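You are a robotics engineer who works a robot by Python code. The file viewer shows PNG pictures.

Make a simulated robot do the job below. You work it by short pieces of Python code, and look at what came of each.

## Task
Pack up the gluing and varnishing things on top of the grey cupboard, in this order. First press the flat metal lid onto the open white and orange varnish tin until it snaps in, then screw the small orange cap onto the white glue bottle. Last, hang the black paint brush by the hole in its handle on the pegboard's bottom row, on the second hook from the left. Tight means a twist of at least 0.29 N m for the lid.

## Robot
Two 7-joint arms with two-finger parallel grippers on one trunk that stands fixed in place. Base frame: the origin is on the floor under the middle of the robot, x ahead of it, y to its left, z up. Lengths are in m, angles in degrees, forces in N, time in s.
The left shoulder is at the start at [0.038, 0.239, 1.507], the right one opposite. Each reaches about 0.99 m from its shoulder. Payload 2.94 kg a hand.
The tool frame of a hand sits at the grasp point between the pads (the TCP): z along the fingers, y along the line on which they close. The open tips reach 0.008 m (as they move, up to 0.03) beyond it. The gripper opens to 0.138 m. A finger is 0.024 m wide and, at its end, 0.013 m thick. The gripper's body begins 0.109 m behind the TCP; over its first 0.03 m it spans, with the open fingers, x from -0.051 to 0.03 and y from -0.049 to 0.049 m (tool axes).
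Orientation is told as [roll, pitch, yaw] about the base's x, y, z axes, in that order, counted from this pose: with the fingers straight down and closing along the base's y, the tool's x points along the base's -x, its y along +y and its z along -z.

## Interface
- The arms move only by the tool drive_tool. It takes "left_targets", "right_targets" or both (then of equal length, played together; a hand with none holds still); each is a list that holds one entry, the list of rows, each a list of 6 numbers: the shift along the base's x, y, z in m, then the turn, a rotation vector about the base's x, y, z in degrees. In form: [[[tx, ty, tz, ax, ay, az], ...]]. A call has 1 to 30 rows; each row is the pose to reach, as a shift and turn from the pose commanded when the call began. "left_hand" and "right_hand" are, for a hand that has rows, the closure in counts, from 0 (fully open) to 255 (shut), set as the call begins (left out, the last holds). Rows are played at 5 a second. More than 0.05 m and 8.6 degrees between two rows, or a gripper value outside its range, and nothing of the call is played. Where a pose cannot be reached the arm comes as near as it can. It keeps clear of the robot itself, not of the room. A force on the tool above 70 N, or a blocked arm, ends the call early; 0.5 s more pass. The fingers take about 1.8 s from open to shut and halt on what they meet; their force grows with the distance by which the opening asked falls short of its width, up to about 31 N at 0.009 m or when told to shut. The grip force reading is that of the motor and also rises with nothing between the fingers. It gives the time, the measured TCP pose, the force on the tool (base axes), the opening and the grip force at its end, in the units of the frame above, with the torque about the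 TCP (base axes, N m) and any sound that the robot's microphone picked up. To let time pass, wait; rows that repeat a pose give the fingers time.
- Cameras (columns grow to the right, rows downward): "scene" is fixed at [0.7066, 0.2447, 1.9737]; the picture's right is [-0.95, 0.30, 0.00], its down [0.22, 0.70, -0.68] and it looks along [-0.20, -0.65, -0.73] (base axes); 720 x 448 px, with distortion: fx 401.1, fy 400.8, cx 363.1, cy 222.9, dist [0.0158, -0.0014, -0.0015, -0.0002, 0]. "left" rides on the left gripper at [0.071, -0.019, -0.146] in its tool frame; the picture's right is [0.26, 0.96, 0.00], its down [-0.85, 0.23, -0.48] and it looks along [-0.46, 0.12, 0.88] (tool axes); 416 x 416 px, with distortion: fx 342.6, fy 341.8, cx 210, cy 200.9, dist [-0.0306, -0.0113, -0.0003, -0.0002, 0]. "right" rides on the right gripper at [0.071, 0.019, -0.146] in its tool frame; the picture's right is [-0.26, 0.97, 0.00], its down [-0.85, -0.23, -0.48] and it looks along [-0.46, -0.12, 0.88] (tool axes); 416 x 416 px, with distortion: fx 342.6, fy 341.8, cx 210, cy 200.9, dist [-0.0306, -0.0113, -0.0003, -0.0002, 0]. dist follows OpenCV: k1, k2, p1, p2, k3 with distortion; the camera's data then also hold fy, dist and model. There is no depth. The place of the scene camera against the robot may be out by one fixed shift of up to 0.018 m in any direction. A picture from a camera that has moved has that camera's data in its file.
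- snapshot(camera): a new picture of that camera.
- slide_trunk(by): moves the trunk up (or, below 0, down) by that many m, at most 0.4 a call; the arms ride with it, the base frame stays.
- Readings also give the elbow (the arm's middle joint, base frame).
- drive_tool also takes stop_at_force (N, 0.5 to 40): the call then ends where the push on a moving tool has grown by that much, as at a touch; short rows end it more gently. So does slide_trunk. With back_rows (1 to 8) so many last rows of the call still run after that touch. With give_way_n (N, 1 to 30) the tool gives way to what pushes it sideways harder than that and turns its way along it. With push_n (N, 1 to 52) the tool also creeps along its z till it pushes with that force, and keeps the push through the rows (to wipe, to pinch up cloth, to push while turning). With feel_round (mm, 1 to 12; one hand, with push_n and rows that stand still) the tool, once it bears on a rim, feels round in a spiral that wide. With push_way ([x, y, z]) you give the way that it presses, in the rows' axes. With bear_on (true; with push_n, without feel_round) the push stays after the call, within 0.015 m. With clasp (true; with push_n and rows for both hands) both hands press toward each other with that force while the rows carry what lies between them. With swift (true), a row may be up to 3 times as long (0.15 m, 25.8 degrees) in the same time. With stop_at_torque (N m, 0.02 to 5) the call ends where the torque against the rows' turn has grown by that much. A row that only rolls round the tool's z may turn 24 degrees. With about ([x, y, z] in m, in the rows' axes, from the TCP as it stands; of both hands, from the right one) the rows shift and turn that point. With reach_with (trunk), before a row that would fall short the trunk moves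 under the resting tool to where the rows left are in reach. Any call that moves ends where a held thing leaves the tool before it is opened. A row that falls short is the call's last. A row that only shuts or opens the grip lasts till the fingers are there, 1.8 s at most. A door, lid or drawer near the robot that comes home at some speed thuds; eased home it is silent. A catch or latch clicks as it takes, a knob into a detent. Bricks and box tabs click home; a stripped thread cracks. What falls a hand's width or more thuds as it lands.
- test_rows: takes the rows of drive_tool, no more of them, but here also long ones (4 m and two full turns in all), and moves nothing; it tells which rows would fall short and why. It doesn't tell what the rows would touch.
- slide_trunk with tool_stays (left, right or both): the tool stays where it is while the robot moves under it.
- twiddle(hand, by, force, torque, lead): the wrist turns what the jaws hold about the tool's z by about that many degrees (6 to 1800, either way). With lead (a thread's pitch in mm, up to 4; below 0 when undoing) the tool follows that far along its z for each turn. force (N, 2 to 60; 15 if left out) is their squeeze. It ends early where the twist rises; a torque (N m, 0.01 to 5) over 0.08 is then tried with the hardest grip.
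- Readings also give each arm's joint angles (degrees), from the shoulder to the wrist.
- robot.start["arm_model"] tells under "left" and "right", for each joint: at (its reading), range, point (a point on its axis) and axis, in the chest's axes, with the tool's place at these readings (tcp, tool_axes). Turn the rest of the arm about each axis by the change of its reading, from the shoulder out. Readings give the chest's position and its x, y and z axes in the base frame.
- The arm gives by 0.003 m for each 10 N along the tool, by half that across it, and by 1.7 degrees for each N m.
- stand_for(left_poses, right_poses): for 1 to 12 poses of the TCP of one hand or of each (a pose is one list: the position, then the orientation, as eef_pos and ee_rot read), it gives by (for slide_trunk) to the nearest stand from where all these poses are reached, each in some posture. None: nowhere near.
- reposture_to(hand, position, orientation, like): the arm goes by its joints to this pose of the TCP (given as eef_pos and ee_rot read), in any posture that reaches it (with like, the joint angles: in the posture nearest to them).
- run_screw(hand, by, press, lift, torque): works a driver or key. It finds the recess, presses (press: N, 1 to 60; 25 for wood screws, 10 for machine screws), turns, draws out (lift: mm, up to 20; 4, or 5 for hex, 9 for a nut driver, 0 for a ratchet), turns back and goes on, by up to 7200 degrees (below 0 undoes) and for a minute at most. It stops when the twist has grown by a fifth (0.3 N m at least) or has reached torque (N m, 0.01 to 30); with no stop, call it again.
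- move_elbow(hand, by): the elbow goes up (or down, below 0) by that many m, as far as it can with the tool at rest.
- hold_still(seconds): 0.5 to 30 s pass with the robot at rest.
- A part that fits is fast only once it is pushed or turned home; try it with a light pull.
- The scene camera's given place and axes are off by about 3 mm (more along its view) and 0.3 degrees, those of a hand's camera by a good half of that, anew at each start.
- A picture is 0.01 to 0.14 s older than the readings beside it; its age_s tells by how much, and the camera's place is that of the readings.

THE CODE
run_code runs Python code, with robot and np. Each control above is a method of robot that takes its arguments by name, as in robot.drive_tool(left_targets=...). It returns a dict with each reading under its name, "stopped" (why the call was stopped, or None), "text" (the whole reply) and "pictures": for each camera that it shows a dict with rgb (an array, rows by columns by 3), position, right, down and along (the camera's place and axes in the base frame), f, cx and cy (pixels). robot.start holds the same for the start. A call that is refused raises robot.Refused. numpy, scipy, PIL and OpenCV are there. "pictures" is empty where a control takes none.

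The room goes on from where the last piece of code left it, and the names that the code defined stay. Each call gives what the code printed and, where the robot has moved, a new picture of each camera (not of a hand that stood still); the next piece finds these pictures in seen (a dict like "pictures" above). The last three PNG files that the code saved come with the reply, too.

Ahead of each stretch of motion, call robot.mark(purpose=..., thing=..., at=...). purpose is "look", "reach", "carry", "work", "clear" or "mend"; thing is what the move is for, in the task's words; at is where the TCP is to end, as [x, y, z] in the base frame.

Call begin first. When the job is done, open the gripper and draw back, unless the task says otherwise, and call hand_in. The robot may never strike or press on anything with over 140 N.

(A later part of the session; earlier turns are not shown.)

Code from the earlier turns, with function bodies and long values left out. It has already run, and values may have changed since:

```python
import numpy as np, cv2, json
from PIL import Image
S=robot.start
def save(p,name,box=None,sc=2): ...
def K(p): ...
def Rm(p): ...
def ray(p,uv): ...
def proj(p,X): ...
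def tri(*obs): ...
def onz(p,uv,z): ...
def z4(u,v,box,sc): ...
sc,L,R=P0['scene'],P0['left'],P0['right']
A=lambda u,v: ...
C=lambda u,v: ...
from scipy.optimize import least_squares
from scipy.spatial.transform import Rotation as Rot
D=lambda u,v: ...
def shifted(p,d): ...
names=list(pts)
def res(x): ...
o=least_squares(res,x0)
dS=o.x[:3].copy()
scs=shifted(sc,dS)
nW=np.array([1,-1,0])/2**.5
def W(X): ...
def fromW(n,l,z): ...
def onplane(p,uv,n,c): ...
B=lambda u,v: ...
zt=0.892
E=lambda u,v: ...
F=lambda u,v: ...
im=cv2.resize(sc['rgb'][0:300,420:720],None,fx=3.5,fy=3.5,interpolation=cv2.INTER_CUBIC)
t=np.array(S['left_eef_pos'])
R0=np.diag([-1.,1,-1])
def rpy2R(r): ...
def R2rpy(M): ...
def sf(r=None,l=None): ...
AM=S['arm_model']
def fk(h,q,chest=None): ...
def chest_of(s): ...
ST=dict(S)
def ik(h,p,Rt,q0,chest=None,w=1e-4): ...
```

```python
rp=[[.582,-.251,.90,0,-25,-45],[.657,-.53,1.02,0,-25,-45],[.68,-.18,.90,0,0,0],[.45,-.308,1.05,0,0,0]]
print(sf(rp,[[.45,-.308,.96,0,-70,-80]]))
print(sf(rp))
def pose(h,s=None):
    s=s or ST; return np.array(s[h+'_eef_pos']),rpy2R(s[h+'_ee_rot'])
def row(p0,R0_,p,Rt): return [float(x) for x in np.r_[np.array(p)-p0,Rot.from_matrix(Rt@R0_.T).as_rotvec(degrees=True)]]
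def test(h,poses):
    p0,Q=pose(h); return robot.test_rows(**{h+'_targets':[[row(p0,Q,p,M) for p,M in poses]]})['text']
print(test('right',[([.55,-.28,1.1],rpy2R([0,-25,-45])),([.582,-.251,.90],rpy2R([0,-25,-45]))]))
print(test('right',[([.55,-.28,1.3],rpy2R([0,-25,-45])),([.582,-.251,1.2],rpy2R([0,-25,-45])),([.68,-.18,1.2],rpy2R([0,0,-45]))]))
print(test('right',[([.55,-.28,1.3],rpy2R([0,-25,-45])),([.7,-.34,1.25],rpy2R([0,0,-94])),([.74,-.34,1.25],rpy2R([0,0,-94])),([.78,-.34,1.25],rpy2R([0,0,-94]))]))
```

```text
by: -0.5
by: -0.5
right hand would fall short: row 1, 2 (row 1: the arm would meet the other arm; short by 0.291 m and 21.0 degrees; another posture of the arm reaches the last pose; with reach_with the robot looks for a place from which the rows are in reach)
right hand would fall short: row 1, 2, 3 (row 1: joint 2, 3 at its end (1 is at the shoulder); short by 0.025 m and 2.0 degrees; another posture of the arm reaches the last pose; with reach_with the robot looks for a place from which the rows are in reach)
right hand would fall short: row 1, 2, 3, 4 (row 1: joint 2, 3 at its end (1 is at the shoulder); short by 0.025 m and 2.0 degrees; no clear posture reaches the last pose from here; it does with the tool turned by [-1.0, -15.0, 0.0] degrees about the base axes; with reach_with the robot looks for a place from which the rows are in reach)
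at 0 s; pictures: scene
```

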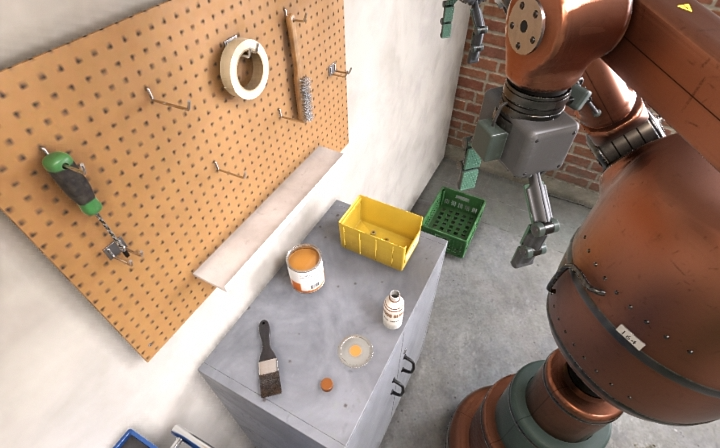

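```python
import time
def fkf(h,q,chest):
    m=AMn[h];P=m['P'];Rr=np.eye(3);t=np.zeros(3);pts=np.zeros((7,3));d=np.radians(np.array(q)-m['at']);s=np.sin(d);c=1-np.cos(d)
    for i in range(7):
        pts[i]=Rr@P[i]+t
        r=I3+s[i]*m['K'][i]+c[i]*m['K2'][i]
        t=t+Rr@(P[i]-r@P[i]);Rr=Rr@r
    cp,cR=chest
    return cp+cR@(Rr@m['tcp']+t),cR@Rr@m['T'],cp+pts@cR.T
I3=np.eye(3);AMn={}
for h in AM:
    m=AM[h];Ks=[]
    for a in m['axis']:
        a=np.array(a)/np.linalg.norm(a);Ks.append(np.array([[0,-a[2],a[1]],[a[2],0,-a[0]],[-a[1],a[0],0]]))
    AMn[h]=dict(P=np.array(m['point']),at=np.array(m['at']),K=Ks,K2=[k@k for k in Ks],tcp=np.array(m['tcp']),T=Rot.from_matrix(np.array(m['tool_axes']).T).as_matrix())
RG=np.array(AM['right']['range'])
def ik(h,p,Rt,q0,chest,w=1e-5):
    q0=np.clip(np.array(q0,float),RG[:,0]+2.1,RG[:,1]-2.1)
    def f(q):
        a,b,_=fkf(h,q,chest)
        return np.r_[a-p,0.2*(b-Rt).ravel(),w*(q-q0)]
    o=least_squares(f,q0,bounds=(RG[:,0]+2,RG[:,1]-2),max_nfev=40);return o.x,np.linalg.norm(o.fun[:12])
def postures(h,p,Rt,chest,N=25):
    rng=np.random.default_rng(0);out=[]
    for k in range(N):
        q,e=ik(h,np.array(p),Rt,rng.uniform(RG[:,0],RG[:,1])*.8,chest)
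        if e<1.5e-3: out.append(q)
    out.sort(key=lambda q:(np.sign(q[5]),q[2]))
    for q in out: print('   ',q.round(0),'elbow',fkf(h,q,chest)[2][3].round(2),'margin',np.minimum(q-RG[:,0],RG[:,1]-q).min().round(0))
c0=chest_of(S);ch=(c0[0]+[0,0,-.25],c0[1])
t0=time.time()
for p in rp:
    print(p);postures('right',p[:3],rpy2R(p[3:]),ch,14)
print('left');postures('left',[.45,-.308,.96],rpy2R([0,-70,-80]),ch,14)
print(time.time()-t0)
```

```text
[0.582, -0.251, 0.9, 0, -25, -45]
    [  87.   57. -104.  118.   63.  -75.  131.] elbow [ 0.35 -0.46  1.29] margin 26.0
    [  50.   47.  -56.  115.   44. -106.  111.] elbow [ 0.3  -0.47  1.08] margin 9.0
    [  34.  -21.   11.   98.  -42. -105.   33.] elbow [ 0.22 -0.1   0.94] margin 2.0
    [  92.   55. -102.   96. -106.   71.  -69.] elbow [ 0.36 -0.44  1.31] margin 44.0
    [  66.   54.  -66.   98. -123.   91.  -79.] elbow [ 0.33 -0.47  1.19] margin 24.0
    [  55.   49.  -49.   99. -132.  101.  -86.] elbow [ 0.32 -0.47  1.12] margin 14.0
    [  42.   37.  -27.  101. -151.  113. -101.] elbow [ 0.29 -0.43  1.03] margin 2.0
    [  32.  -21.   25.  114.  136.  107. -168.] elbow [ 0.22 -0.11  0.93] margin 2.0
[0.657, -0.53, 1.02, 0, -25, -45]
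    [ 50.  68. -40.  94.  57. -93.  74.] elbow [ 0.25 -0.55  1.18] margin 22.0
    [  43.   56.  -21.   92.   43. -104.   65.] elbow [ 0.26 -0.52  1.11] margin 11.0
    [ 66.   2.  55.  76. -47. -97.   2.] elbow [ 0.38 -0.22  1.09] margin 18.0
    [ 83.  -2.  84.  74. -69. -80.  -7.] elbow [ 0.4  -0.16  1.18] margin 21.0
    [ 94.  -1. 103.  73. -83. -69. -10.] elbow [ 0.41 -0.15  1.24] margin 22.0
    [ 111.   72. -135.   73.  -74.   51. -120.] elbow [ 0.27 -0.5   1.4 ] margin 12.0
    [  82.   78.  -84.   73.  -99.   71. -119.] elbow [ 0.25 -0.55  1.31] margin 44.0
    [  64.   75.  -55.   74. -111.   81. -122.] elbow [ 0.25 -0.56  1.25] margin 34.0
    [  43.   43.   11.   80. -162.  110. -148.] elbow [ 0.28 -0.48  1.06] margin 2.0
    [116.  12. 139.  96.  83.  40. 144.] elbow [ 0.39 -0.18  1.39] margin 8.0
[0.68, -0.18, 0.9, 0, 0, 0]
    [ 90.  42. -98.  77. 103. -69.  50.] elbow [ 0.4  -0.36  1.28] margin 46.0
    [  59.   27.  -39.   74.   56. -106.   43.] elbow [ 0.37 -0.34  1.08] margin 9.0
    [  60.  -10.   24.   60.  -18. -113.    2.] elbow [ 0.35 -0.14  1.05] margin 2.0
    [ 92. -20. 104.  52. -82. -85. -16.] elbow [ 0.36 -0.05  1.19] margin 3.0
    [  99.   36. -128.   56.  -44.   60. -160.] elbow [ 0.4  -0.33  1.31] margin 12.0
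    [  86.   40.  -97.   53.  -72.   73. -153.] elbow [ 0.4  -0.36  1.25] margin 19.0
    [  86.   40.  -96.   53.  -73.   73. -153.] elbow [ 0.4  -0.36  1.25] margin 19.0
    [  74.   38.  -68.   52.  -96.   85. -152.] elbow [ 0.39 -0.37  1.19] margin 20.0
    [  65.   32.  -42.   53. -118.   97. -155.] elbow [ 0.38 -0.36  1.13] margin 17.0
    [  56.   16.   -3.   59. -159.  112. -169.] elbow [ 0.36 -0.29  1.05] margin 3.0
[0.45, -0.308, 1.05, 0, 0, 0]
    [  48.   70.  -26.  130.   96. -110.   66.] elbow [ 0.23 -0.56  1.18] margin 5.0
    [  46.   68.  -24.  130.   95. -113.   67.] elbow [ 0.23 -0.56  1.17] margin 2.0
    [ 123.  -21.  127.  109. -102.  -84.  -60.] elbow [0.31 0.01 1.34] margin 2.0
    [ 123.  -21.  127.  109. -102.  -84.  -60.] elbow [0.31 0.01 1.34] margin 2.0
    [  74.   82.  -64.  109.  -80.   91. -137.] elbow [ 0.22 -0.57  1.3 ] margin 24.0
    [  62.   78.  -49.  108.  -85.   98. -136.] elbow [ 0.23 -0.57  1.26] margin 17.0
    [  49.   67.  -26.  107.  -94.  113. -136.] elbow [ 0.24 -0.55  1.17] margin 2.0
    [  49.   67.  -26.  107.  -94.  113. -136.] elbow [ 0.24 -0.55  1.17] margin 2.0
    [ -44.  144.   33.  104.  -51.   60. -154.] elbow [ 0.19 -0.48  1.46] margin 3.0
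left
    [ 115.    5. -136.   88.  -62.  -42. -170.] elbow [0.38 0.1  1.35] margin 2.0
    [ 78.  21. -98.  91. -46. -10. 127.] elbow [0.41 0.26 1.16] margin 44.0
    [ 74.  21. -96.  93. -30. -11. 107.] elbow [0.4  0.27 1.13] margin 44.0
    [ 58.  19. -81. 103.  19. -22.  43.] elbow [0.36 0.28 1.04] margin 41.0
    [ 36.   5. -56. 106.  39. -45.  -3.] elbow [0.26 0.23 0.93] margin 28.0
    [ 28.  -3. -48. 105.  39. -54. -14.] elbow [0.21 0.19 0.9 ] margin 20.0
    [  81.   21.  -86.   94. -151.   11. -126.] elbow [0.41 0.25 1.18] margin 13.0
    [  72.   21.  -80.   89. -121.   11. -165.] elbow [0.4  0.27 1.13] margin 7.0
    [  70.   20.  -79.   89. -118.   12. -170.] elbow [0.4  0.27 1.12] margin 2.0
    [  70.   20.  -79.   89. -118.   12. -170.] elbow [0.4  0.27 1.12] margin 2.0
    [  55.   16.  -64.   88. -111.   24.  167.] elbow [0.35 0.27 1.03] margin 5.0
    [  47.   12.  -56.   88. -114.   32.  159.] elbow [0.32 0.26 0.99] margin 13.0
    [  29.   -4.  -34.   88. -125.   53.  140.] elbow [0.22 0.19 0.91] margin 19.0
1.520423412322998
at 0 s; pictures: none, as the robot has not moved
```

```python
from scipy.interpolate import PchipInterpolator
from scipy.spatial.transform import Slerp, RotationSpline
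def path(p0,Q0,wps,v=0.04,w=7.,n=None):
    Ps=np.array([p0]+[np.array(a,float) for a,b in wps]);Rs=Rot.from_matrix([Q0]+[b for a,b in wps])
    seg=[max(np.linalg.norm(Ps[i+1]-Ps[i])/v,np.degrees((Rs[i+1]*Rs[i].inv()).magnitude())/w,1e-3) for i in range(len(wps))]
    s=np.r_[0,np.cumsum(seg)];pi=PchipInterpolator(s,Ps);sl=Slerp(s,Rs)
    N=n or max(2,int(np.ceil(s[-1]*1.25))+1)
    while True:
        u=np.arange(1,N+1)/N;a=.22
        e=np.where(u<a,u*u/(2*a),np.where(u>1-a,1-a-(1-u)**2/(2*a),u-a/2))/(1-a)
        ss=np.clip(e*s[-1],0,s[-1]);PP=pi(ss);RR=sl(ss)
        dp=np.linalg.norm(np.diff(np.vstack([p0,PP]),axis=0),axis=1).max()
        al=Rot.concatenate([Rs[0],RR]);dr=np.degrees((al[1:]*al[:-1].inv()).magnitude()).max()
        if n or (dp<.049 and dr<8.4):break
        N+=1
    return [row(p0,Q0,p,M) for p,M in zip(PP,RR.as_matrix())]
def upd(r,show=('right',)):
    global ST
    ST.update({k:v for k,v in r.items() if k!='pictures'})
    print('t',r.get('time'),'stopped:',r['stopped'])
    for h in show: print(h,r[h+'_eef_pos'],r[h+'_ee_rot'],'F',r[h+'_wrist_force'],'M',r[h+'_moment'],'w',r[h+'_grip_width'],r[h+'_finger_force'],'q',r[h+'_joint angles'],'el',r[h+'_elbow'])
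    for k in r:
        if k not in S: print('  ',k,':',r[k])
    return r
def go(h,wps,grip=None,v=.04,w=7.,hold=0,dry=False,**kw):
    p0,Q0=pose(h);rows=path(p0,Q0,wps,v,w);rows+=[rows[-1]]*hold
    if dry: return len(rows),robot.test_rows(**{h+'_targets':[rows]})['text']
    a={h+'_targets':[rows]}
    if grip is not None:a[h+'_hand']=int(grip)
    return upd(robot.drive_tool(**a,**kw),(h,))
def mark(pu,th,at): robot.mark(purpose=pu,thing=th,at=[round(float(x),4) for x in at])
Lready=([.50,.06,1.36],rpy2R([0,-65,-75]))
print(go('left',[Lready],dry=True))
q=np.array(S['left_joint angles']);p0,Q0=pose('left')
for rw in path(p0,Q0,[Lready])[::2]:
    q,e=ik('left',p0+rw[:3],Rot.from_rotvec(rw[3:],degrees=True).as_matrix()@Q0,q,c0);print(q.round(0),round(e,4))
Qlid=rpy2R([0,-30,-40]);lid=np.array([.582,-.251,.897])
pre=lid-Qlid[:,2]*.07+[0,0,.06+.28]
print(pre)
qa=np.array(S['right_joint angles'])
for like in [[87,57,-90,118,63,-75,131],[85,57,-90,96,-106,71,-69]]:
    qb,e=ik('right',pre,Qlid,like,c0);print(qb.round(0),e)
    for u in np.linspace(0,1,7):
        a,b,c=fkf('right',qa+(qb-qa)*u,c0);print('   ',a.round(2),W(a)[0],'dev',np.linalg.norm(np.cross(a-pre,(pre-pose('right')[0])/np.linalg.norm(pre-pose('right')[0]))).round(2),c[3].round(2))
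```

```text
(19, 'every row is in reach')
[126.  35. -69.  91. 129. -99.  88.] 0.0
[124.  39. -69.  98. 125. -95.  86.] 0.0
[119.  46. -67. 110. 118. -86.  81.] 0.0
[112.  54. -66. 122. 108. -77.  75.] 0.0
[104.  61. -65. 132.  98. -67.  68.] 0.0
[ 93.  68. -64. 138.  87. -56.  57.] 0.0
[ 82.  74. -65. 141.  80. -43.  43.] 0.0
[ 73.  79. -66. 139.  82. -28.  22.] 0.0
[ 65.  79. -62. 136.  98. -23.  -5.] 0.0
[ 61.  79. -58. 134. 106. -23. -16.] 0.0
[ 0.55518844 -0.22850243  1.29762178]
[ 95.  63. -91. 129.  72. -90. 127.] 7.910585919454048e-07
    [ 0.18 -0.66  1.53] 0.5933 dev 0.0 [ 0.28 -0.32  1.79]
    [-0.08 -0.71  1.71] 0.4456 dev 0.18 [ 0.29 -0.34  1.77]
    [-0.23 -0.5   1.97] 0.1937 dev 0.54 [ 0.3  -0.36  1.75]
    [-0.07 -0.14  2.12] 0.0454 dev 0.83 [ 0.31 -0.38  1.72]
    [0.29 0.1  1.97] 0.1297 dev 0.78 [ 0.33 -0.41  1.68]
    [0.56 0.05 1.61] 0.3638 dev 0.41 [ 0.33 -0.44  1.64]
    [ 0.56 -0.23  1.3 ] 0.5542 dev 0.0 [ 0.32 -0.47  1.59]
[  99.   61.  -89.  107. -104.   87.  -73.] 7.721410325018517e-07
    [ 0.18 -0.66  1.53] 0.5933 dev 0.0 [ 0.28 -0.32  1.79]
    [-0.06 -0.57  1.64] 0.3632 dev 0.25 [ 0.29 -0.34  1.77]
    [-0.13 -0.34  1.76] 0.1484 dev 0.5 [ 0.3  -0.36  1.75]
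    [-0.01 -0.1   1.8 ] 0.0638 dev 0.62 [ 0.31 -0.38  1.72]
    [0.23 0.03 1.7 ] 0.1473 dev 0.55 [ 0.32 -0.4   1.69]
    [ 0.46 -0.03  1.51] 0.3439 dev 0.3 [ 0.33 -0.42  1.65]
    [ 0.56 -0.23  1.3 ] 0.5542 dev 0.0 [ 0.33 -0.46  1.61]
at 0 s; pictures: scene
```

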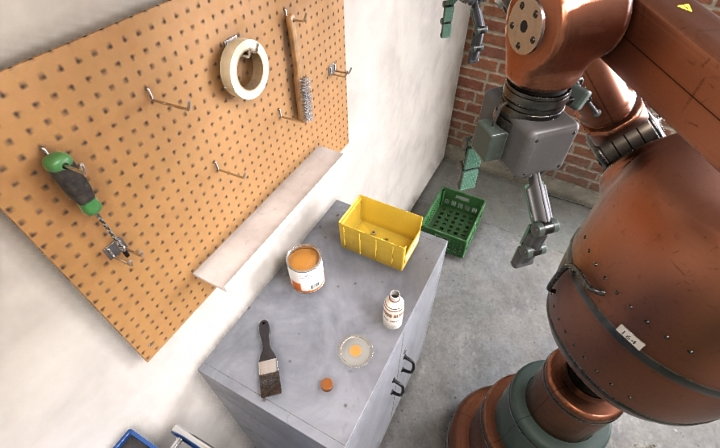

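```python
Lready=([.52,.07,1.35],rpy2R([0,-65,-80]))
mark('reach','white glue bottle',Lready[0])
r=go('left',[Lready])
PL1=r['pictures']
mark('reach','flat metal lid',pre)
try:
    r=upd(robot.reposture_to(hand='right',position=[float(x) for x in pre],orientation=[0,-30,-40],like=[95,63,-91,129,72,-90,127]))
    print(r['text'])
except robot.Refused as e: print('refused',e)
```

```text
t 4.3 stopped: None
left [0.5207, 0.0721, 1.3506] [0.2, -65.2, -80.4] F [-0.2, 0.3, 0.0] M [0.02, 0.01, -0.04] w 0.1381 0.1 q [58.5, 75.0, -52.1, 124.5, 122.8, -32.7, -36.1] el [0.2369, 0.5642, 1.4772]
   left joints allow a turn about the tool's z of : [150.0, -240.0]
t 15.7 stopped: None
right [0.5555, -0.2297, 1.2973] [-0.2, -30.1, -39.8] F [-1.0, 1.0, -0.6] M [0.01, 0.01, 0.0] w 0.138 0.1 q [92.9, 63.2, -88.4, 129.2, 71.1, -91.8, 125.9] el [0.3238, -0.4722, 1.5831]
time: 15.7
left_eef_pos: [0.5208, 0.0722, 1.3504]
left_ee_rot: [0.1, -65.2, -80.3]
left_wrist_force: [0.2, 0.3, -0.5]
left_moment: [0.0, -0.02, 0.0]
left_grip_width: 0.1381
left_finger_force: 0.2
left_joint angles: [58.8, 75.1, -52.4, 124.6, 122.8, -32.6, -36.0]
left_elbow: [0.2371, 0.5649, 1.479]
right_eef_pos: [0.5555, -0.2297, 1.2973]
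right_ee_rot: [-0.2, -30.1, -39.8]
right_wrist_force: [-1.0, 1.0, -0.6]
right_moment: [0.01, 0.01, 0.0]
right_grip_width: 0.138
right_finger_force: 0.1
right_joint angles: [92.9, 63.2, -88.4, 129.2, 71.1, -91.8, 125.9]
right_elbow: [0.3238, -0.4722, 1.5831]
trunk travel left (down, up): [-0.644, 0.09]
chest position: [0.0012, 0.0001, 1.4736]
chest axes: [[1.0, 0.0, -0.0022], [0.0, 1.0, -0.0001], [0.0022, 0.0001, 1.0]]
at 16 s; pictures: scene, right, left
```

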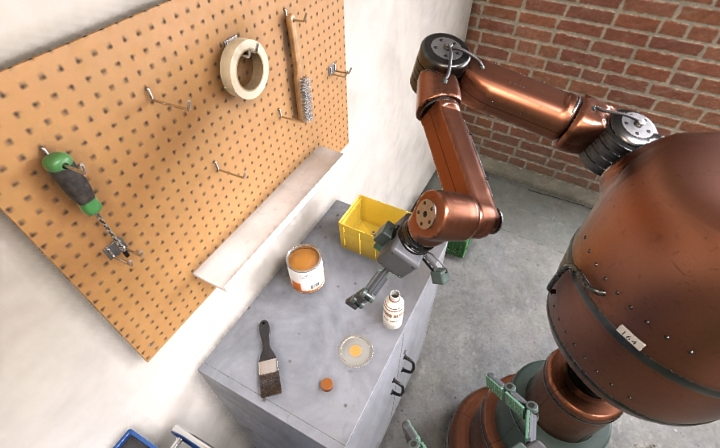

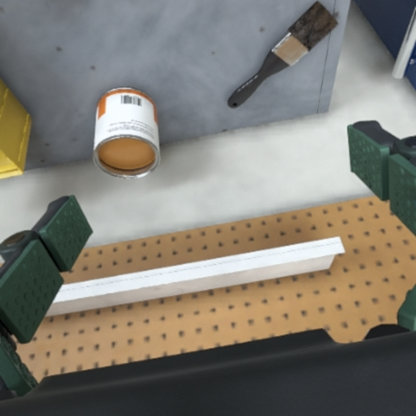

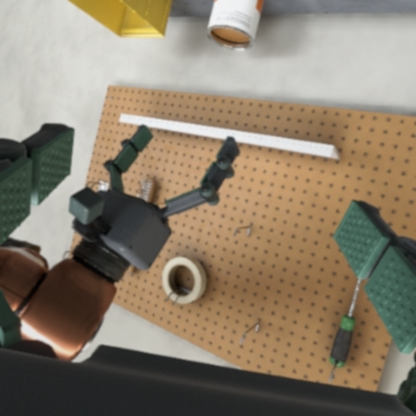

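```python
P1=dict(seen)
def snap(c,n=1):
    ps=[robot.snapshot(camera=c)['pictures'][c] for i in range(n)]
    p=dict(ps[-1]);p['rgb']=np.mean([q['rgb'].astype(float) for q in ps],0).round().astype(np.uint8);return p
P1={c:snap(c,3) for c in ['scene','left','right']}
save(P1['left'],'a.png',(90,70,416,400),3.5)
save(P1['right'],'b.png',(70,70,190,190),8)
save(P1['right'],'c.png',(210,0,350,120),8)
```

```text
at 16 s; pictures: a.png, b.png, c.png
```

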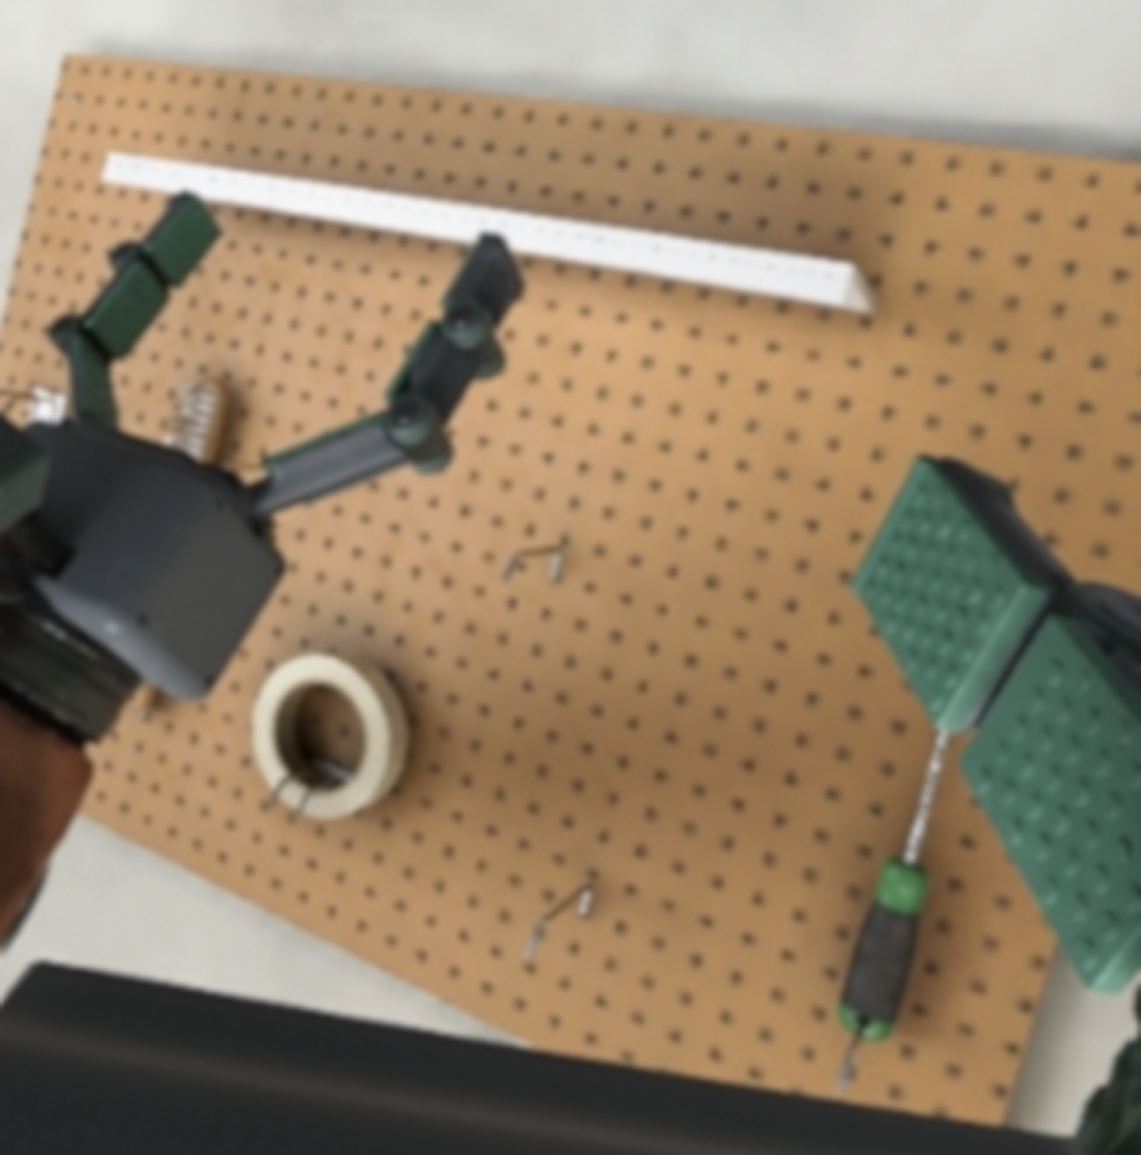

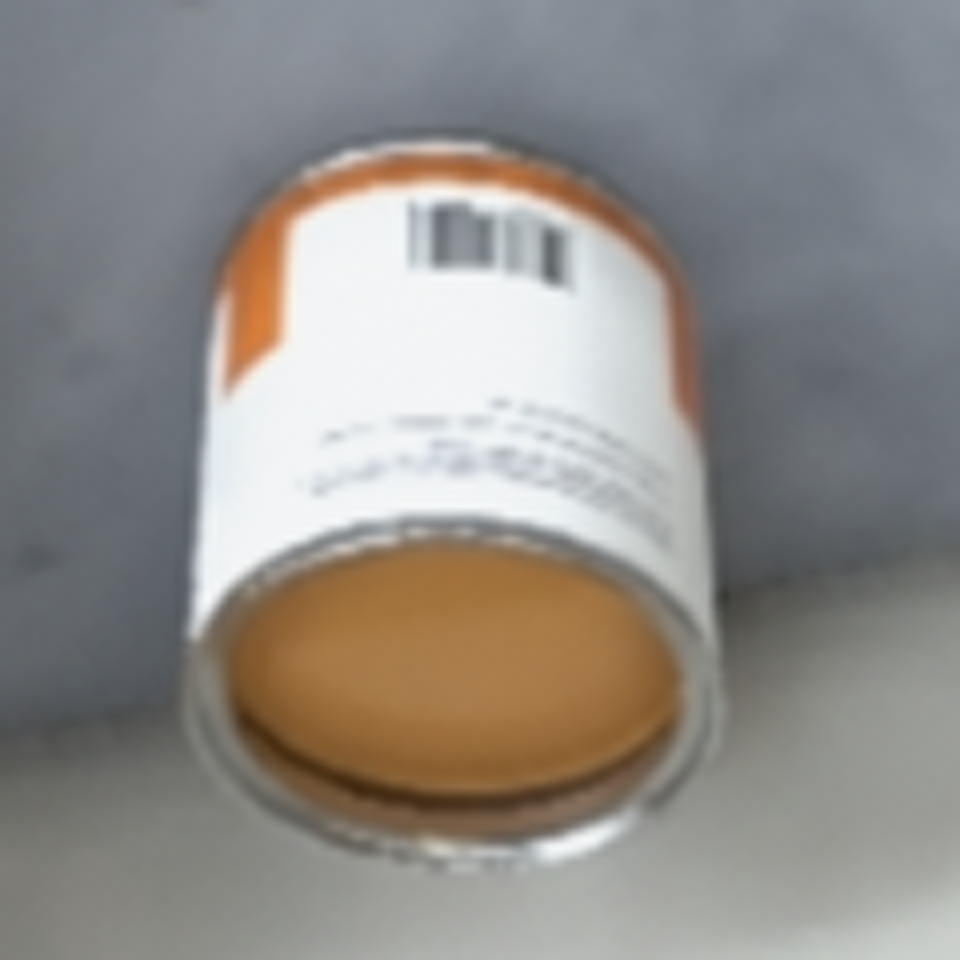

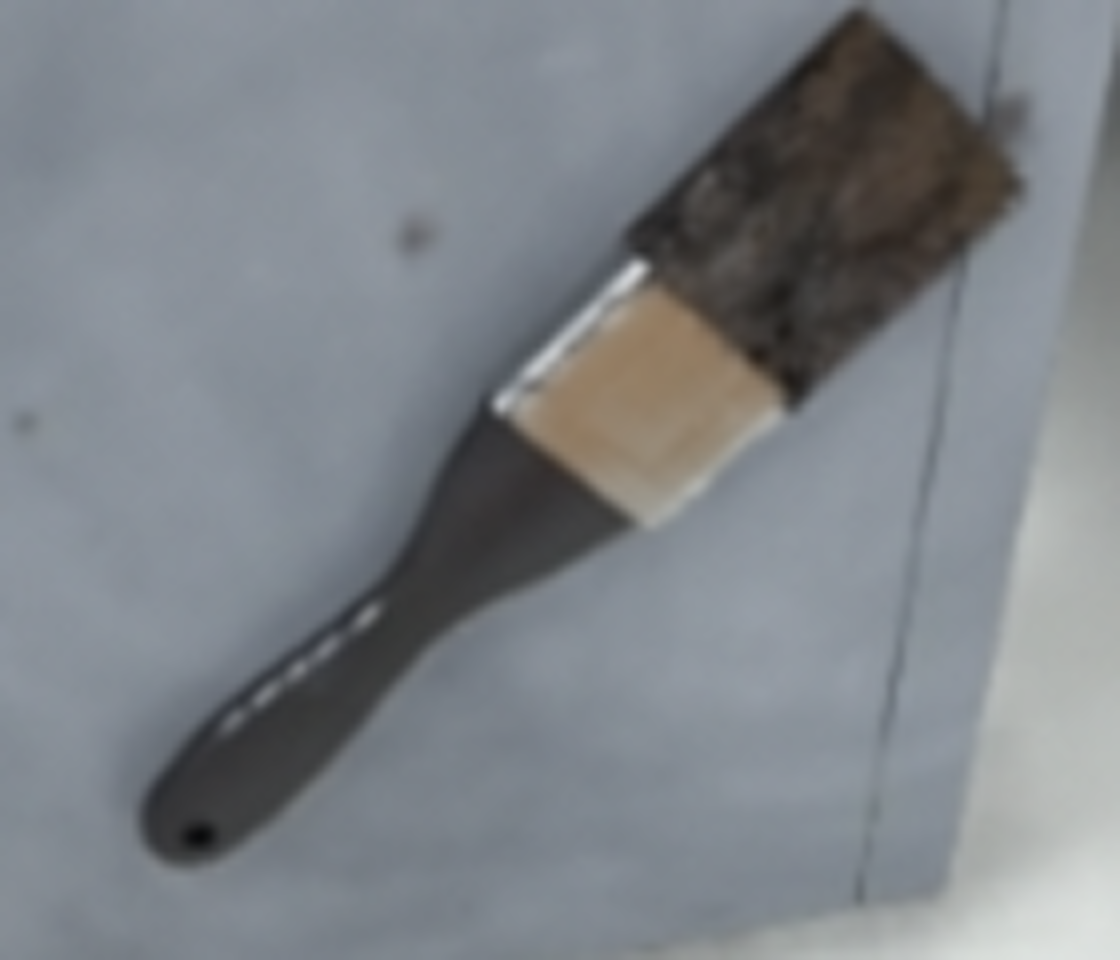

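```python
mark('reach','flat metal lid',pre-[0,0,.22])
r=upd(robot.slide_trunk(by=-0.22),('left','right'))
print(r['chest position'],r['chest axes'],r['trunk travel left (down, up)'])
P2={c:snap(c,3) for c in ['scene','left','right']}
```

```text
t 19.0 stopped: None
left [0.5206, 0.0707, 1.1312] [0.2, -65.2, -80.3] F [-0.5, 0.1, -0.1] M [0.02, 0.01, -0.01] w 0.1381 0.0 q [39.8, 63.0, -25.0, 128.2, 104.2, -49.1, -22.7] el [0.2438, 0.5507, 1.1413]
right [0.5558, -0.2272, 1.0773] [-0.2, -29.9, -39.6] F [-0.3, -0.5, -0.4] M [0.0, 0.03, 0.01] w 0.138 0.0 q [72.5, 58.5, -61.0, 131.2, 64.3, -111.2, 120.9] el [0.3502, -0.4834, 1.2493]
[0.0168, 0.0007, 1.253] [[0.999, 0.0, -0.0457], [0.0, 1.0, -0.0001], [0.0457, 0.0001, 0.999]] [-0.424, 0.31]
at 19 s; pictures: scene, right, left
```

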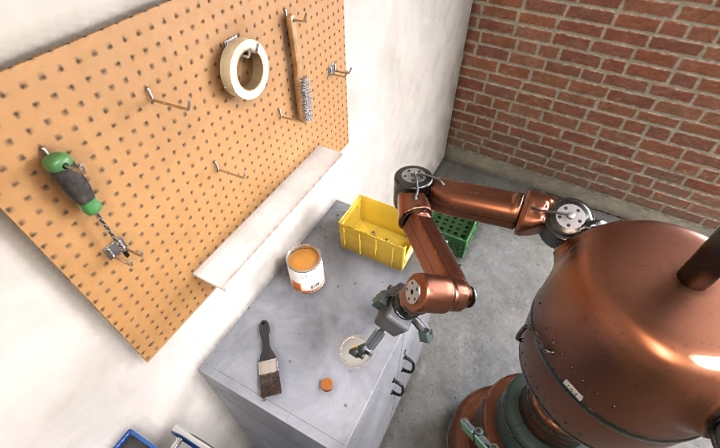

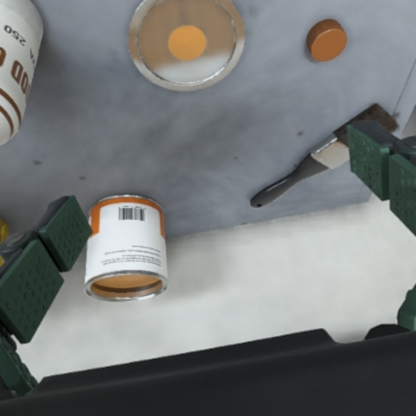

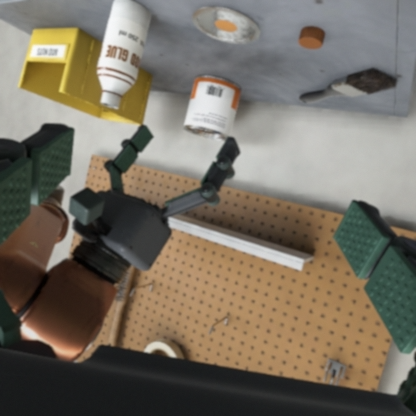

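```python
save(P2['right'],'a.png',(110,0,370,110),5)
save(P2['right'],'b.png',(70,180,190,320),8)
save(P2['left'],'c.png',(80,0,410,150),4)
```

```text
at 19 s; pictures: a.png, b.png, c.png
```

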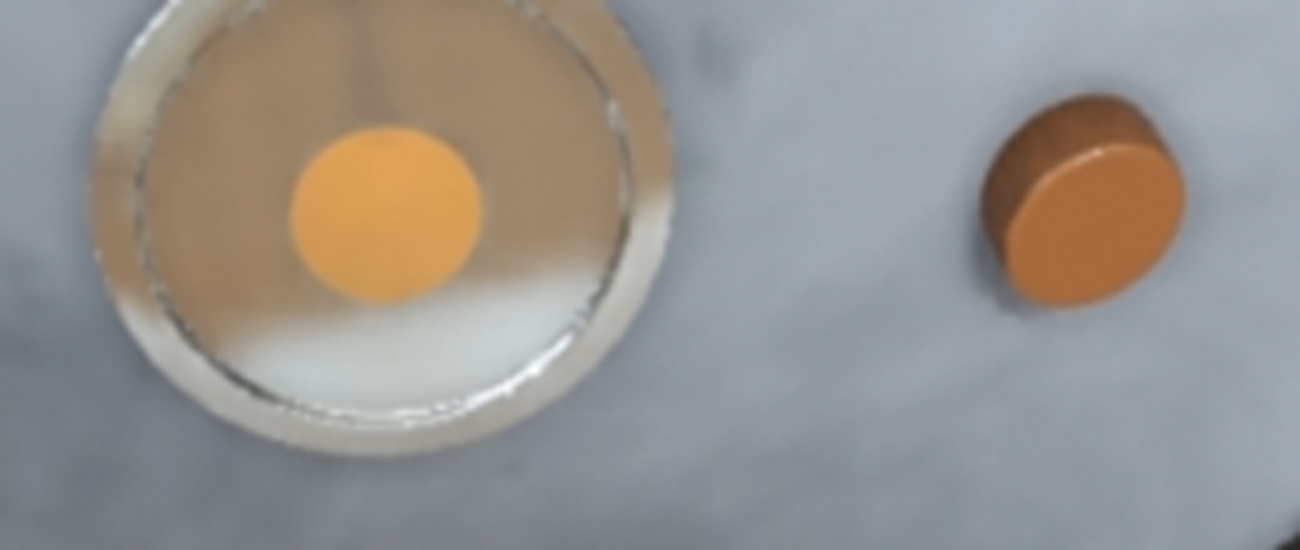

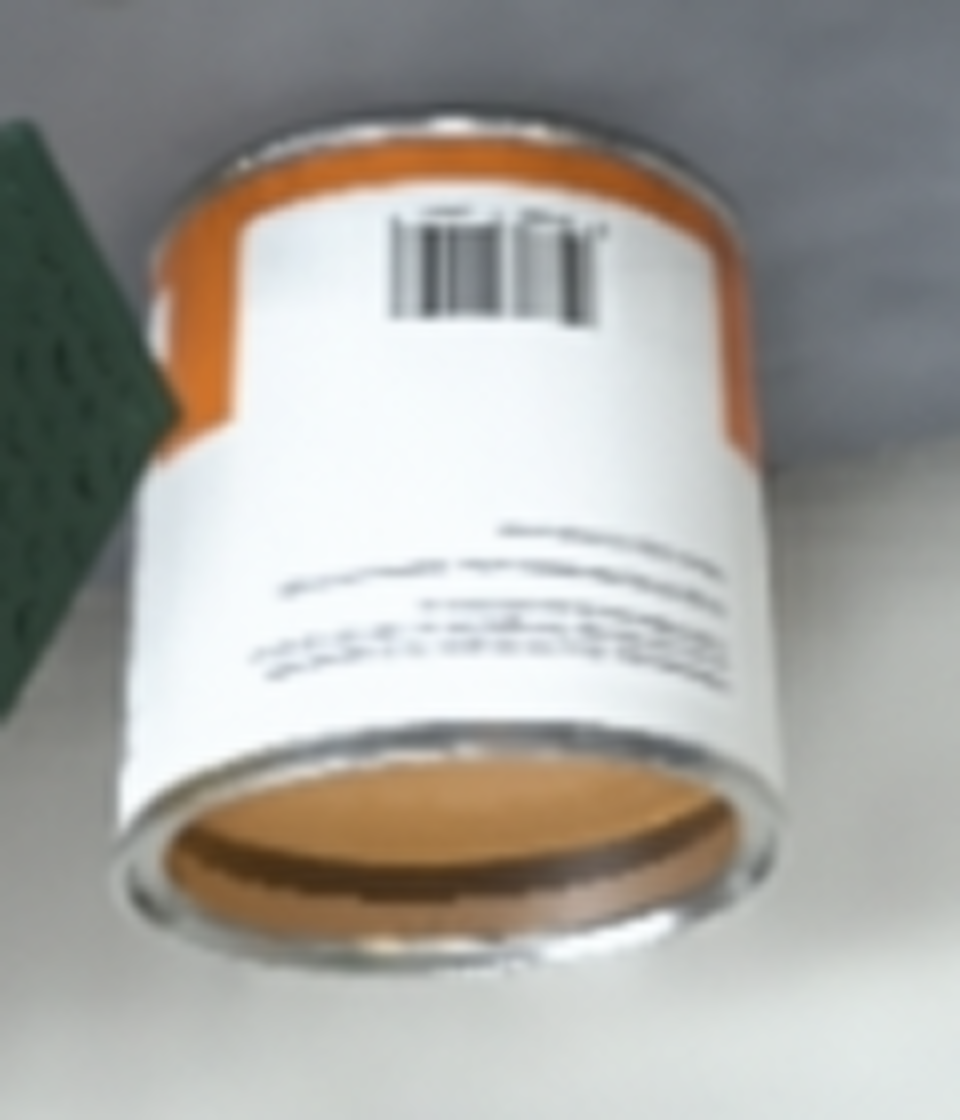

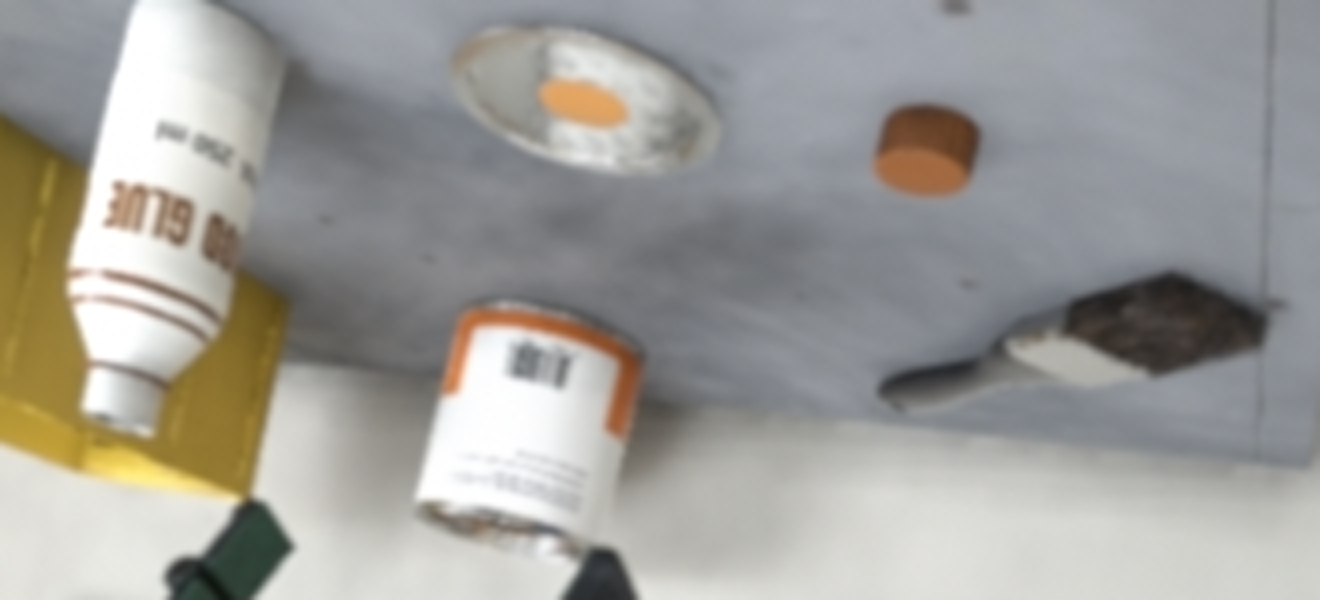

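```python
from scipy.ndimage import gaussian_filter
IM={'s':P1['scene'],'l0':L,'r0':R,'l1':P1['left'],'r1':P1['right'],'l2':P2['left'],'r2':P2['right']}
def dark(p,uv,rad=3,s1=1.0,s2=3.5):
    g=p['rgb'].astype(float).mean(2);d=gaussian_filter(g,s2)-gaussian_filter(g,s1)
    u,v=int(round(uv[0])),int(round(uv[1]))
    if not(rad+1<u<g.shape[1]-rad-2 and rad+1<v<g.shape[0]-rad-2):return None
    w=d[v-rad:v+rad+1,u-rad:u+rad+1];j,i=np.unravel_index(w.argmax(),w.shape)
    if min(i,j)==0 or max(i,j)==2*rad:return None
    u+=i-rad;v+=j-rad
    du=.5*(d[v,u-1]-d[v,u+1])/(d[v,u-1]-2*d[v,u]+d[v,u+1]);dv=.5*(d[v-1,u]-d[v+1,u])/(d[v-1,u]-2*d[v,u]+d[v+1,u])
    return (u+du,v+dv),d[v,u]
X0={n:o.x[3+3*i:6+3*i] for i,n in enumerate(names)}
X0['spot9']=onz(scs,A(476,614),zt);X0['spot10']=onz(scs,A(810,408),zt);X0['spot1']=onz(scs,A(662,901),zt)
OB={}
for n in X0:
    if n.startswith('spot'):
        OB[n]={}
        for k,p in IM.items():
            uv=proj(shifted(p,dS) if k=='s' else p,X0[n])[0];d=dark(p,uv)
            if d and 1.5<d[1]<25:
                c=p['rgb'][int(d[0][1])-4:int(d[0][1])+5,int(d[0][0])-4:int(d[0][0])+5].reshape(-1,3).astype(float)
                if len(c) and np.ptp(c,axis=1).max()<32 and c.mean(1).std()<12: OB[n][k]=d[0];print(n,k,np.round(d[0],1),(d[0]-uv).round(1),round(d[1],1))
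def blob(p,uv,rad):
    u,v=int(uv[0]),int(uv[1]);u0=max(u-rad,0);v0=max(v-rad,0);c=p['rgb'][v0:v+rad+1,u0:u+rad+1].astype(float);s=c[...,0]-c[...,2]
    w=np.clip((s-.55*s.max())/(.25*s.max()),0,1);yy,xx=np.mgrid[:w.shape[0],:w.shape[1]];return (u0+(w*xx).sum()/w.sum(),v0+(w*yy).sum()/w.sum())
OB['lid']={'s':blob(IM['s'],A(702,683),9),'l0':blob(L,C(492,417),10),'r2':blob(IM['r2'],z4(386,215,(110,0),5),24),'l2':blob(IM['l2'],z4(584,102,(80,0),4),14)}
OB['cap']={'s':F(152,934),'r2':z4(1096,226,(110,0),5),'l2':z4(922,170,(80,0),4)}
OB['hole']={'s':E(187,129),'r0':D(809,808),'r1':z4(199,835,(210,0),8)}
OB['mouth']={'s':F(765,125),'l0':C(342,171),'l2':z4(117,423,(80,0),4)}
OB['corner2']=dict(s=A(77,762),l0=C(297,955),r0=D(917,962),r1=z4(948,892,(210,0),8))
OB['lab1']=dict(r1=z4(283,343,(70,70),8),r2=z4(233,417,(70,180),8),l2=z4(459,391,(80,0),4))
OB['lab2']=dict(r1=z4(292,214,(70,70),8),r2=z4(245,224,(70,180),8),l2=z4(473,322,(80,0),4))
CI={'tin':dict(x0=[.657,-.53,1.005,.054],r1=[z4(*a,(70,70),8) for a in [(185,680),(220,600),(320,535),(440,515),(560,532),(660,590),(724,695),(690,780),(600,848),(480,870),(330,846),(225,776)]],
 r2=[z4(*a,(70,180),8) for a in [(112,875),(160,805),(300,750),(500,726),(680,746),(790,835),(740,905),(600,955),(420,972),(250,960),(150,925)]],
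 s=[A(*a) for a in [(424,318),(447,275),(500,256),(548,272),(568,308),(545,352),(495,368),(445,355)]],
 r0=[D(*a) for a in [(565,765),(592,712),(660,689),(718,703),(739,745),(712,800),(645,830),(588,812)]])}
def corr(p,e):
    q=dict(p);M=Rm(p);q['position']=np.array(p['position'])+M@e[:3];M=M@Rot.from_rotvec(e[3:6]).as_matrix();q['right'],q['down'],q['along']=M.T;return q
def BA(verbose=True):
    global CE,XP,XC,CAM
    ks=list(IM);pn=[n for n in OB if len(OB[n])>1];cn=list(CI)
    x0=np.concatenate([np.zeros(18+6*len(ks)),[zt]]+[tri(*[(IM[k],uv) for k,uv in OB[n].items()])[0] for n in pn]+[CI[n]['x0'] for n in cn]);b=19+6*len(ks)
    def cams(x): return {k:corr(IM[k],x[6*'slr'.index(k[0]):][:6]+x[18+6*i:24+6*i]) for i,k in enumerate(ks)}
    def f(x,lab=None):
        cs=cams(x);r=[]
        for k in ks:
            ii=[i for i,n in enumerate(pn) if k in OB[n]]
            if ii:
                r+=list(((proj(cs[k],[x[b+3*i:b+3*i+3] for i in ii])-[OB[pn[i]][k] for i in ii])/.35).ravel())
                if lab is not None: lab+=[(k,pn[i]) for i in ii for _ in 'uv']
        for i,n in enumerate(cn):
            c=x[b+3*len(pn)+4*i:][:4];a=np.linspace(0,2*np.pi,181);Xc=c[:3]+c[3]*np.c_[np.cos(a),np.sin(a),0*a]
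            for k,uvs in CI[n].items():
                if k=='x0':continue
                U=proj(cs[k],Xc);Mid=(U[1:]+U[:-1])/2
                for uv in uvs:
                    j=np.argmin(((Mid-uv)**2).sum(1));t=U[j+1]-U[j];t/=np.linalg.norm(t);e=uv-U[j];r.append((t[0]*e[1]-t[1]*e[0])/.6)
                    if lab is not None:lab.append((k,n))
        r+=[(x[b+3*i+2]-x[b-1])/.0002 for i,n in enumerate(pn) if n.startswith('spot')]
        r+=list(x[:18]/np.r_[[.01]*3,[.004]*3,[.0012,.0012,.002],[.0022]*3,[.0012,.0012,.002],[.0022]*3])
        r+=list(x[18:b-1]/np.tile([.0003]*3+[.0008]*3,len(ks)))
        return np.array(r)
    o=least_squares(f,x0,x_scale=1e-3,loss='soft_l1',f_scale=1.5,max_nfev=30);x=o.x
    CE={c:x[6*i:6*i+6] for i,c in enumerate('slr')};CAM=cams(x);XP={n:x[b+3*i:b+3*i+3] for i,n in enumerate(pn)};XC={n:x[b+3*len(pn)+4*i:][:4] for i,n in enumerate(cn)}
    lab=[];r=f(x,lab);print('rms',np.sqrt(np.mean(r[:len(lab)]**2)),'ztable',x[b-1]);print([(l,round(v,1)) for l,v in zip(lab,r) if abs(v)>2.5])
    for c in CE:print(c,(CE[c][:3]*1000).round(1),np.degrees(CE[c][3:]).round(2))
    for n in XP:
        if not n.startswith(('spot','pg')):print(n,XP[n].round(4))
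    for n in XC:print(n,XC[n].round(4))
BA()
```

```text
spot1 l0 [171.7 143.5] [0.1 1.2] 21.9
spot2 s [289.4 360.9] [0.2 0.1] 17.3
spot2 l0 [102.4 169.1] [-0.2  0.8] 11.0
spot2 r0 [395.9 235.1] [ 0.  -0.9] 11.3
spot2 r1 [261.3  29.2] [-1.9  0.8] 20.1
spot2 r2 [299.6 133.1] [-2.8  2. ] 20.6
spot3 s [354.8 283. ] [-0.1 -0.4] 16.0
spot3 l0 [31.  50.4] [-0.3  0.5] 17.9
spot3 r0 [317.4 173.7] [-0.2 -0.5] 15.3
spot3 r1 [58.4 48.7] [-1.9  1.2] 18.9
spot3 r2 [ 36.8 162.3] [-2.   2.7] 18.3
spot4 s [337.7 286. ] [ 0.1 -0.2] 14.7
spot4 l0 [27.7 74.7] [-0.1  0.5] 14.9
spot4 r0 [317.8 193. ] [-0.  -0.8] 14.9
spot4 r1 [92.6 67.3] [-1.9  0.8] 19.1
spot4 l2 [187.7  57.4] [ 0.6 -2. ] 2.5
spot4 r2 [ 82.5 177.7] [-1.9  2.1] 14.9
spot5 r0 [196.  194.1] [ 0.2 -0.3] 17.9
spot6 r0 [217.3 215.1] [ 0.1 -0.1] 9.3
spot6 r1 [ 42.3 160.7] [-0.6  0.3] 8.9
spot7 s [325.  236.8] [-0.4 -0.3] 8.5
spot7 r1 [ 46.7 144.2] [-1.   0.6] 9.7
spot8 r0 [292.5  72.1] [-0.1 -0.2] 9.9
spot9 s [298.7 333.2] [0.  0.1] 8.3
spot9 r0 [368.8 229.3] [ 0.2 -0.8] 5.5
spot9 r1 [212.7  52.4] [-1.2  0.5] 10.7
spot9 r2 [235.5 157.7] [-1.7  1.7] 9.7
spot10 l0 [42.3 12.3] [0.  1.2] 9.1
rms 1.6313487072071577 ztable 0.8971828214724845
[(('s', 'corner2'), np.float64(-2.5)), (('s', 'corner2'), np.float64(-2.6)), (('l2', 'spot4'), np.float64(16.1))]
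s [ -1.5 -10.2  12.7] [-0.25 -0.09  0.28]
l [-2.1 -0.9 -0.3] [ 0.09 -0.01 -0.12]
r [ 0.8  1.5 -0.5] [-0.09 -0.02  0.08]
lid [ 0.5793 -0.2533  0.9016]
cap [ 0.6789 -0.1837  0.9137]
hole [ 0.8121 -0.4106  0.9108]
mouth [ 0.4491 -0.3085  1.0481]
corner2 [ 1.0019 -0.3327  0.8975]
lab1 [ 0.6075 -0.5091  0.9506]
lab2 [ 0.6067 -0.5063  0.915 ]
tin [ 0.6564 -0.5304  1.012   0.0543]
at 19 s; pictures: none, as the robot has not moved
```

```python
del OB['spot4']['l2']; del OB['corner2']
OB['spot1']['s']=A(662,901);OB['spot1']['l2']=z4(955,6,(80,0),4);OB['spot2']['l2']=z4(968,284,(80,0),4);OB['spot4']['l2']=z4(429,258,(80,0),4);OB['spot3']['l2']=z4(325,219,(80,0),4)
CI['lidrim']=dict(x0=[.58,-.253,.903,.05],r2=[z4(*a,(110,0),5) for a in [(180,3),(125,65),(90,200),(110,310),(200,410),(380,458),(520,420),(620,335),(674,200),(660,95),(605,5)]],
 l2=[z4(*a,(80,0),4) for a in [(452,70),(480,33),(550,25),(650,52),(721,128),(690,168),(630,176),(540,155),(475,112)]],
 s=[F(*a) for a in [(250,640),(574,640),(412,488),(412,797)]])
BA()
def tipz(w): return .008+np.sqrt(.01-(w/2-.0055)**2)-np.sqrt(.01-.0635**2)
lid=XC['lidrim'][:3].copy();Qlid=rpy2R([0,-30,-45])
hov=np.r_[lid[:2]-.003*nW[:2],.897+.0233+.025]
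print(hov,go('right',[(hov+[-.004,.008,.07],Qlid),(hov,Qlid)],dry=True))
```

```text
rms 0.7813756392681818 ztable 0.8991460487851964
[]
s [-4.8 -5.6 14.3] [-0.04  0.03  0.09]
l [-2.2 -0.8  0. ] [ 0.14 -0.01 -0.11]
r [ 0.5  2.2 -2.2] [-0.09  0.05  0.05]
lid [ 0.5792 -0.2537  0.901 ]
cap [ 0.6787 -0.1832  0.9138]
hole [ 0.8112 -0.4094  0.9127]
mouth [ 0.4491 -0.3089  1.0475]
lab1 [ 0.6078 -0.5105  0.9503]
lab2 [ 0.6069 -0.5075  0.9147]
tin [ 0.656  -0.5297  1.0134  0.0543]
lidrim [ 0.5805 -0.2552  0.9012  0.0497]
[ 0.57838998 -0.25303361  0.9453    ] (6, 'every row is in reach')
at 19 s; pictures: scene
```

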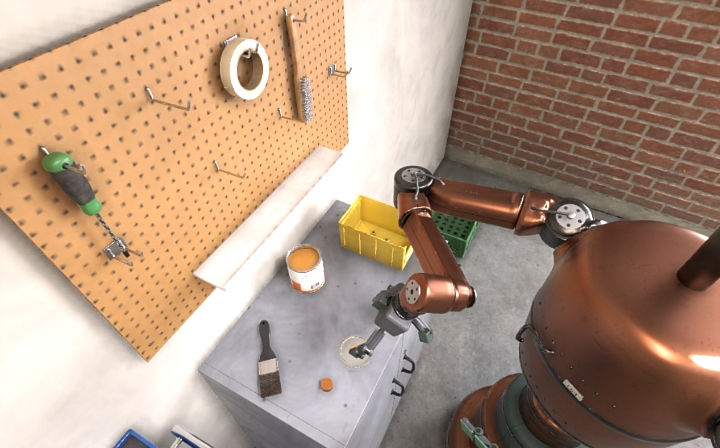

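```python
lid=np.array([.5795,-.254,.903]);hov=np.r_[lid[:2]-.003*nW[:2],.940]
mark('reach','flat metal lid',hov-[0,0,.02])
r=go('right',[(hov+[-.004,.008,.07],Qlid),(hov,Qlid)],grip=45,v=.028)
P3={c:snap(c,3) for c in ['scene','left','right']}
save(P3['right'],'a.png',None,2.5)
save(P3['left'],'b.png',(140,0,320,110),6)
```

```text
t 21.1 stopped: None
right [0.5784, -0.2524, 0.9413] [0.3, -30.1, -45.4] F [-0.7, -0.1, -0.9] M [0.0, 0.02, -0.02] w 0.1139 0.0 q [69.8, 57.8, -80.6, 123.0, 51.1, -95.7, 127.7] el [0.3445, -0.4864, 1.2199]
   right joints allow a turn about the tool's z of : [60.0, -320.0]
at 21 s; pictures: scene, right, a.png, b.png
```

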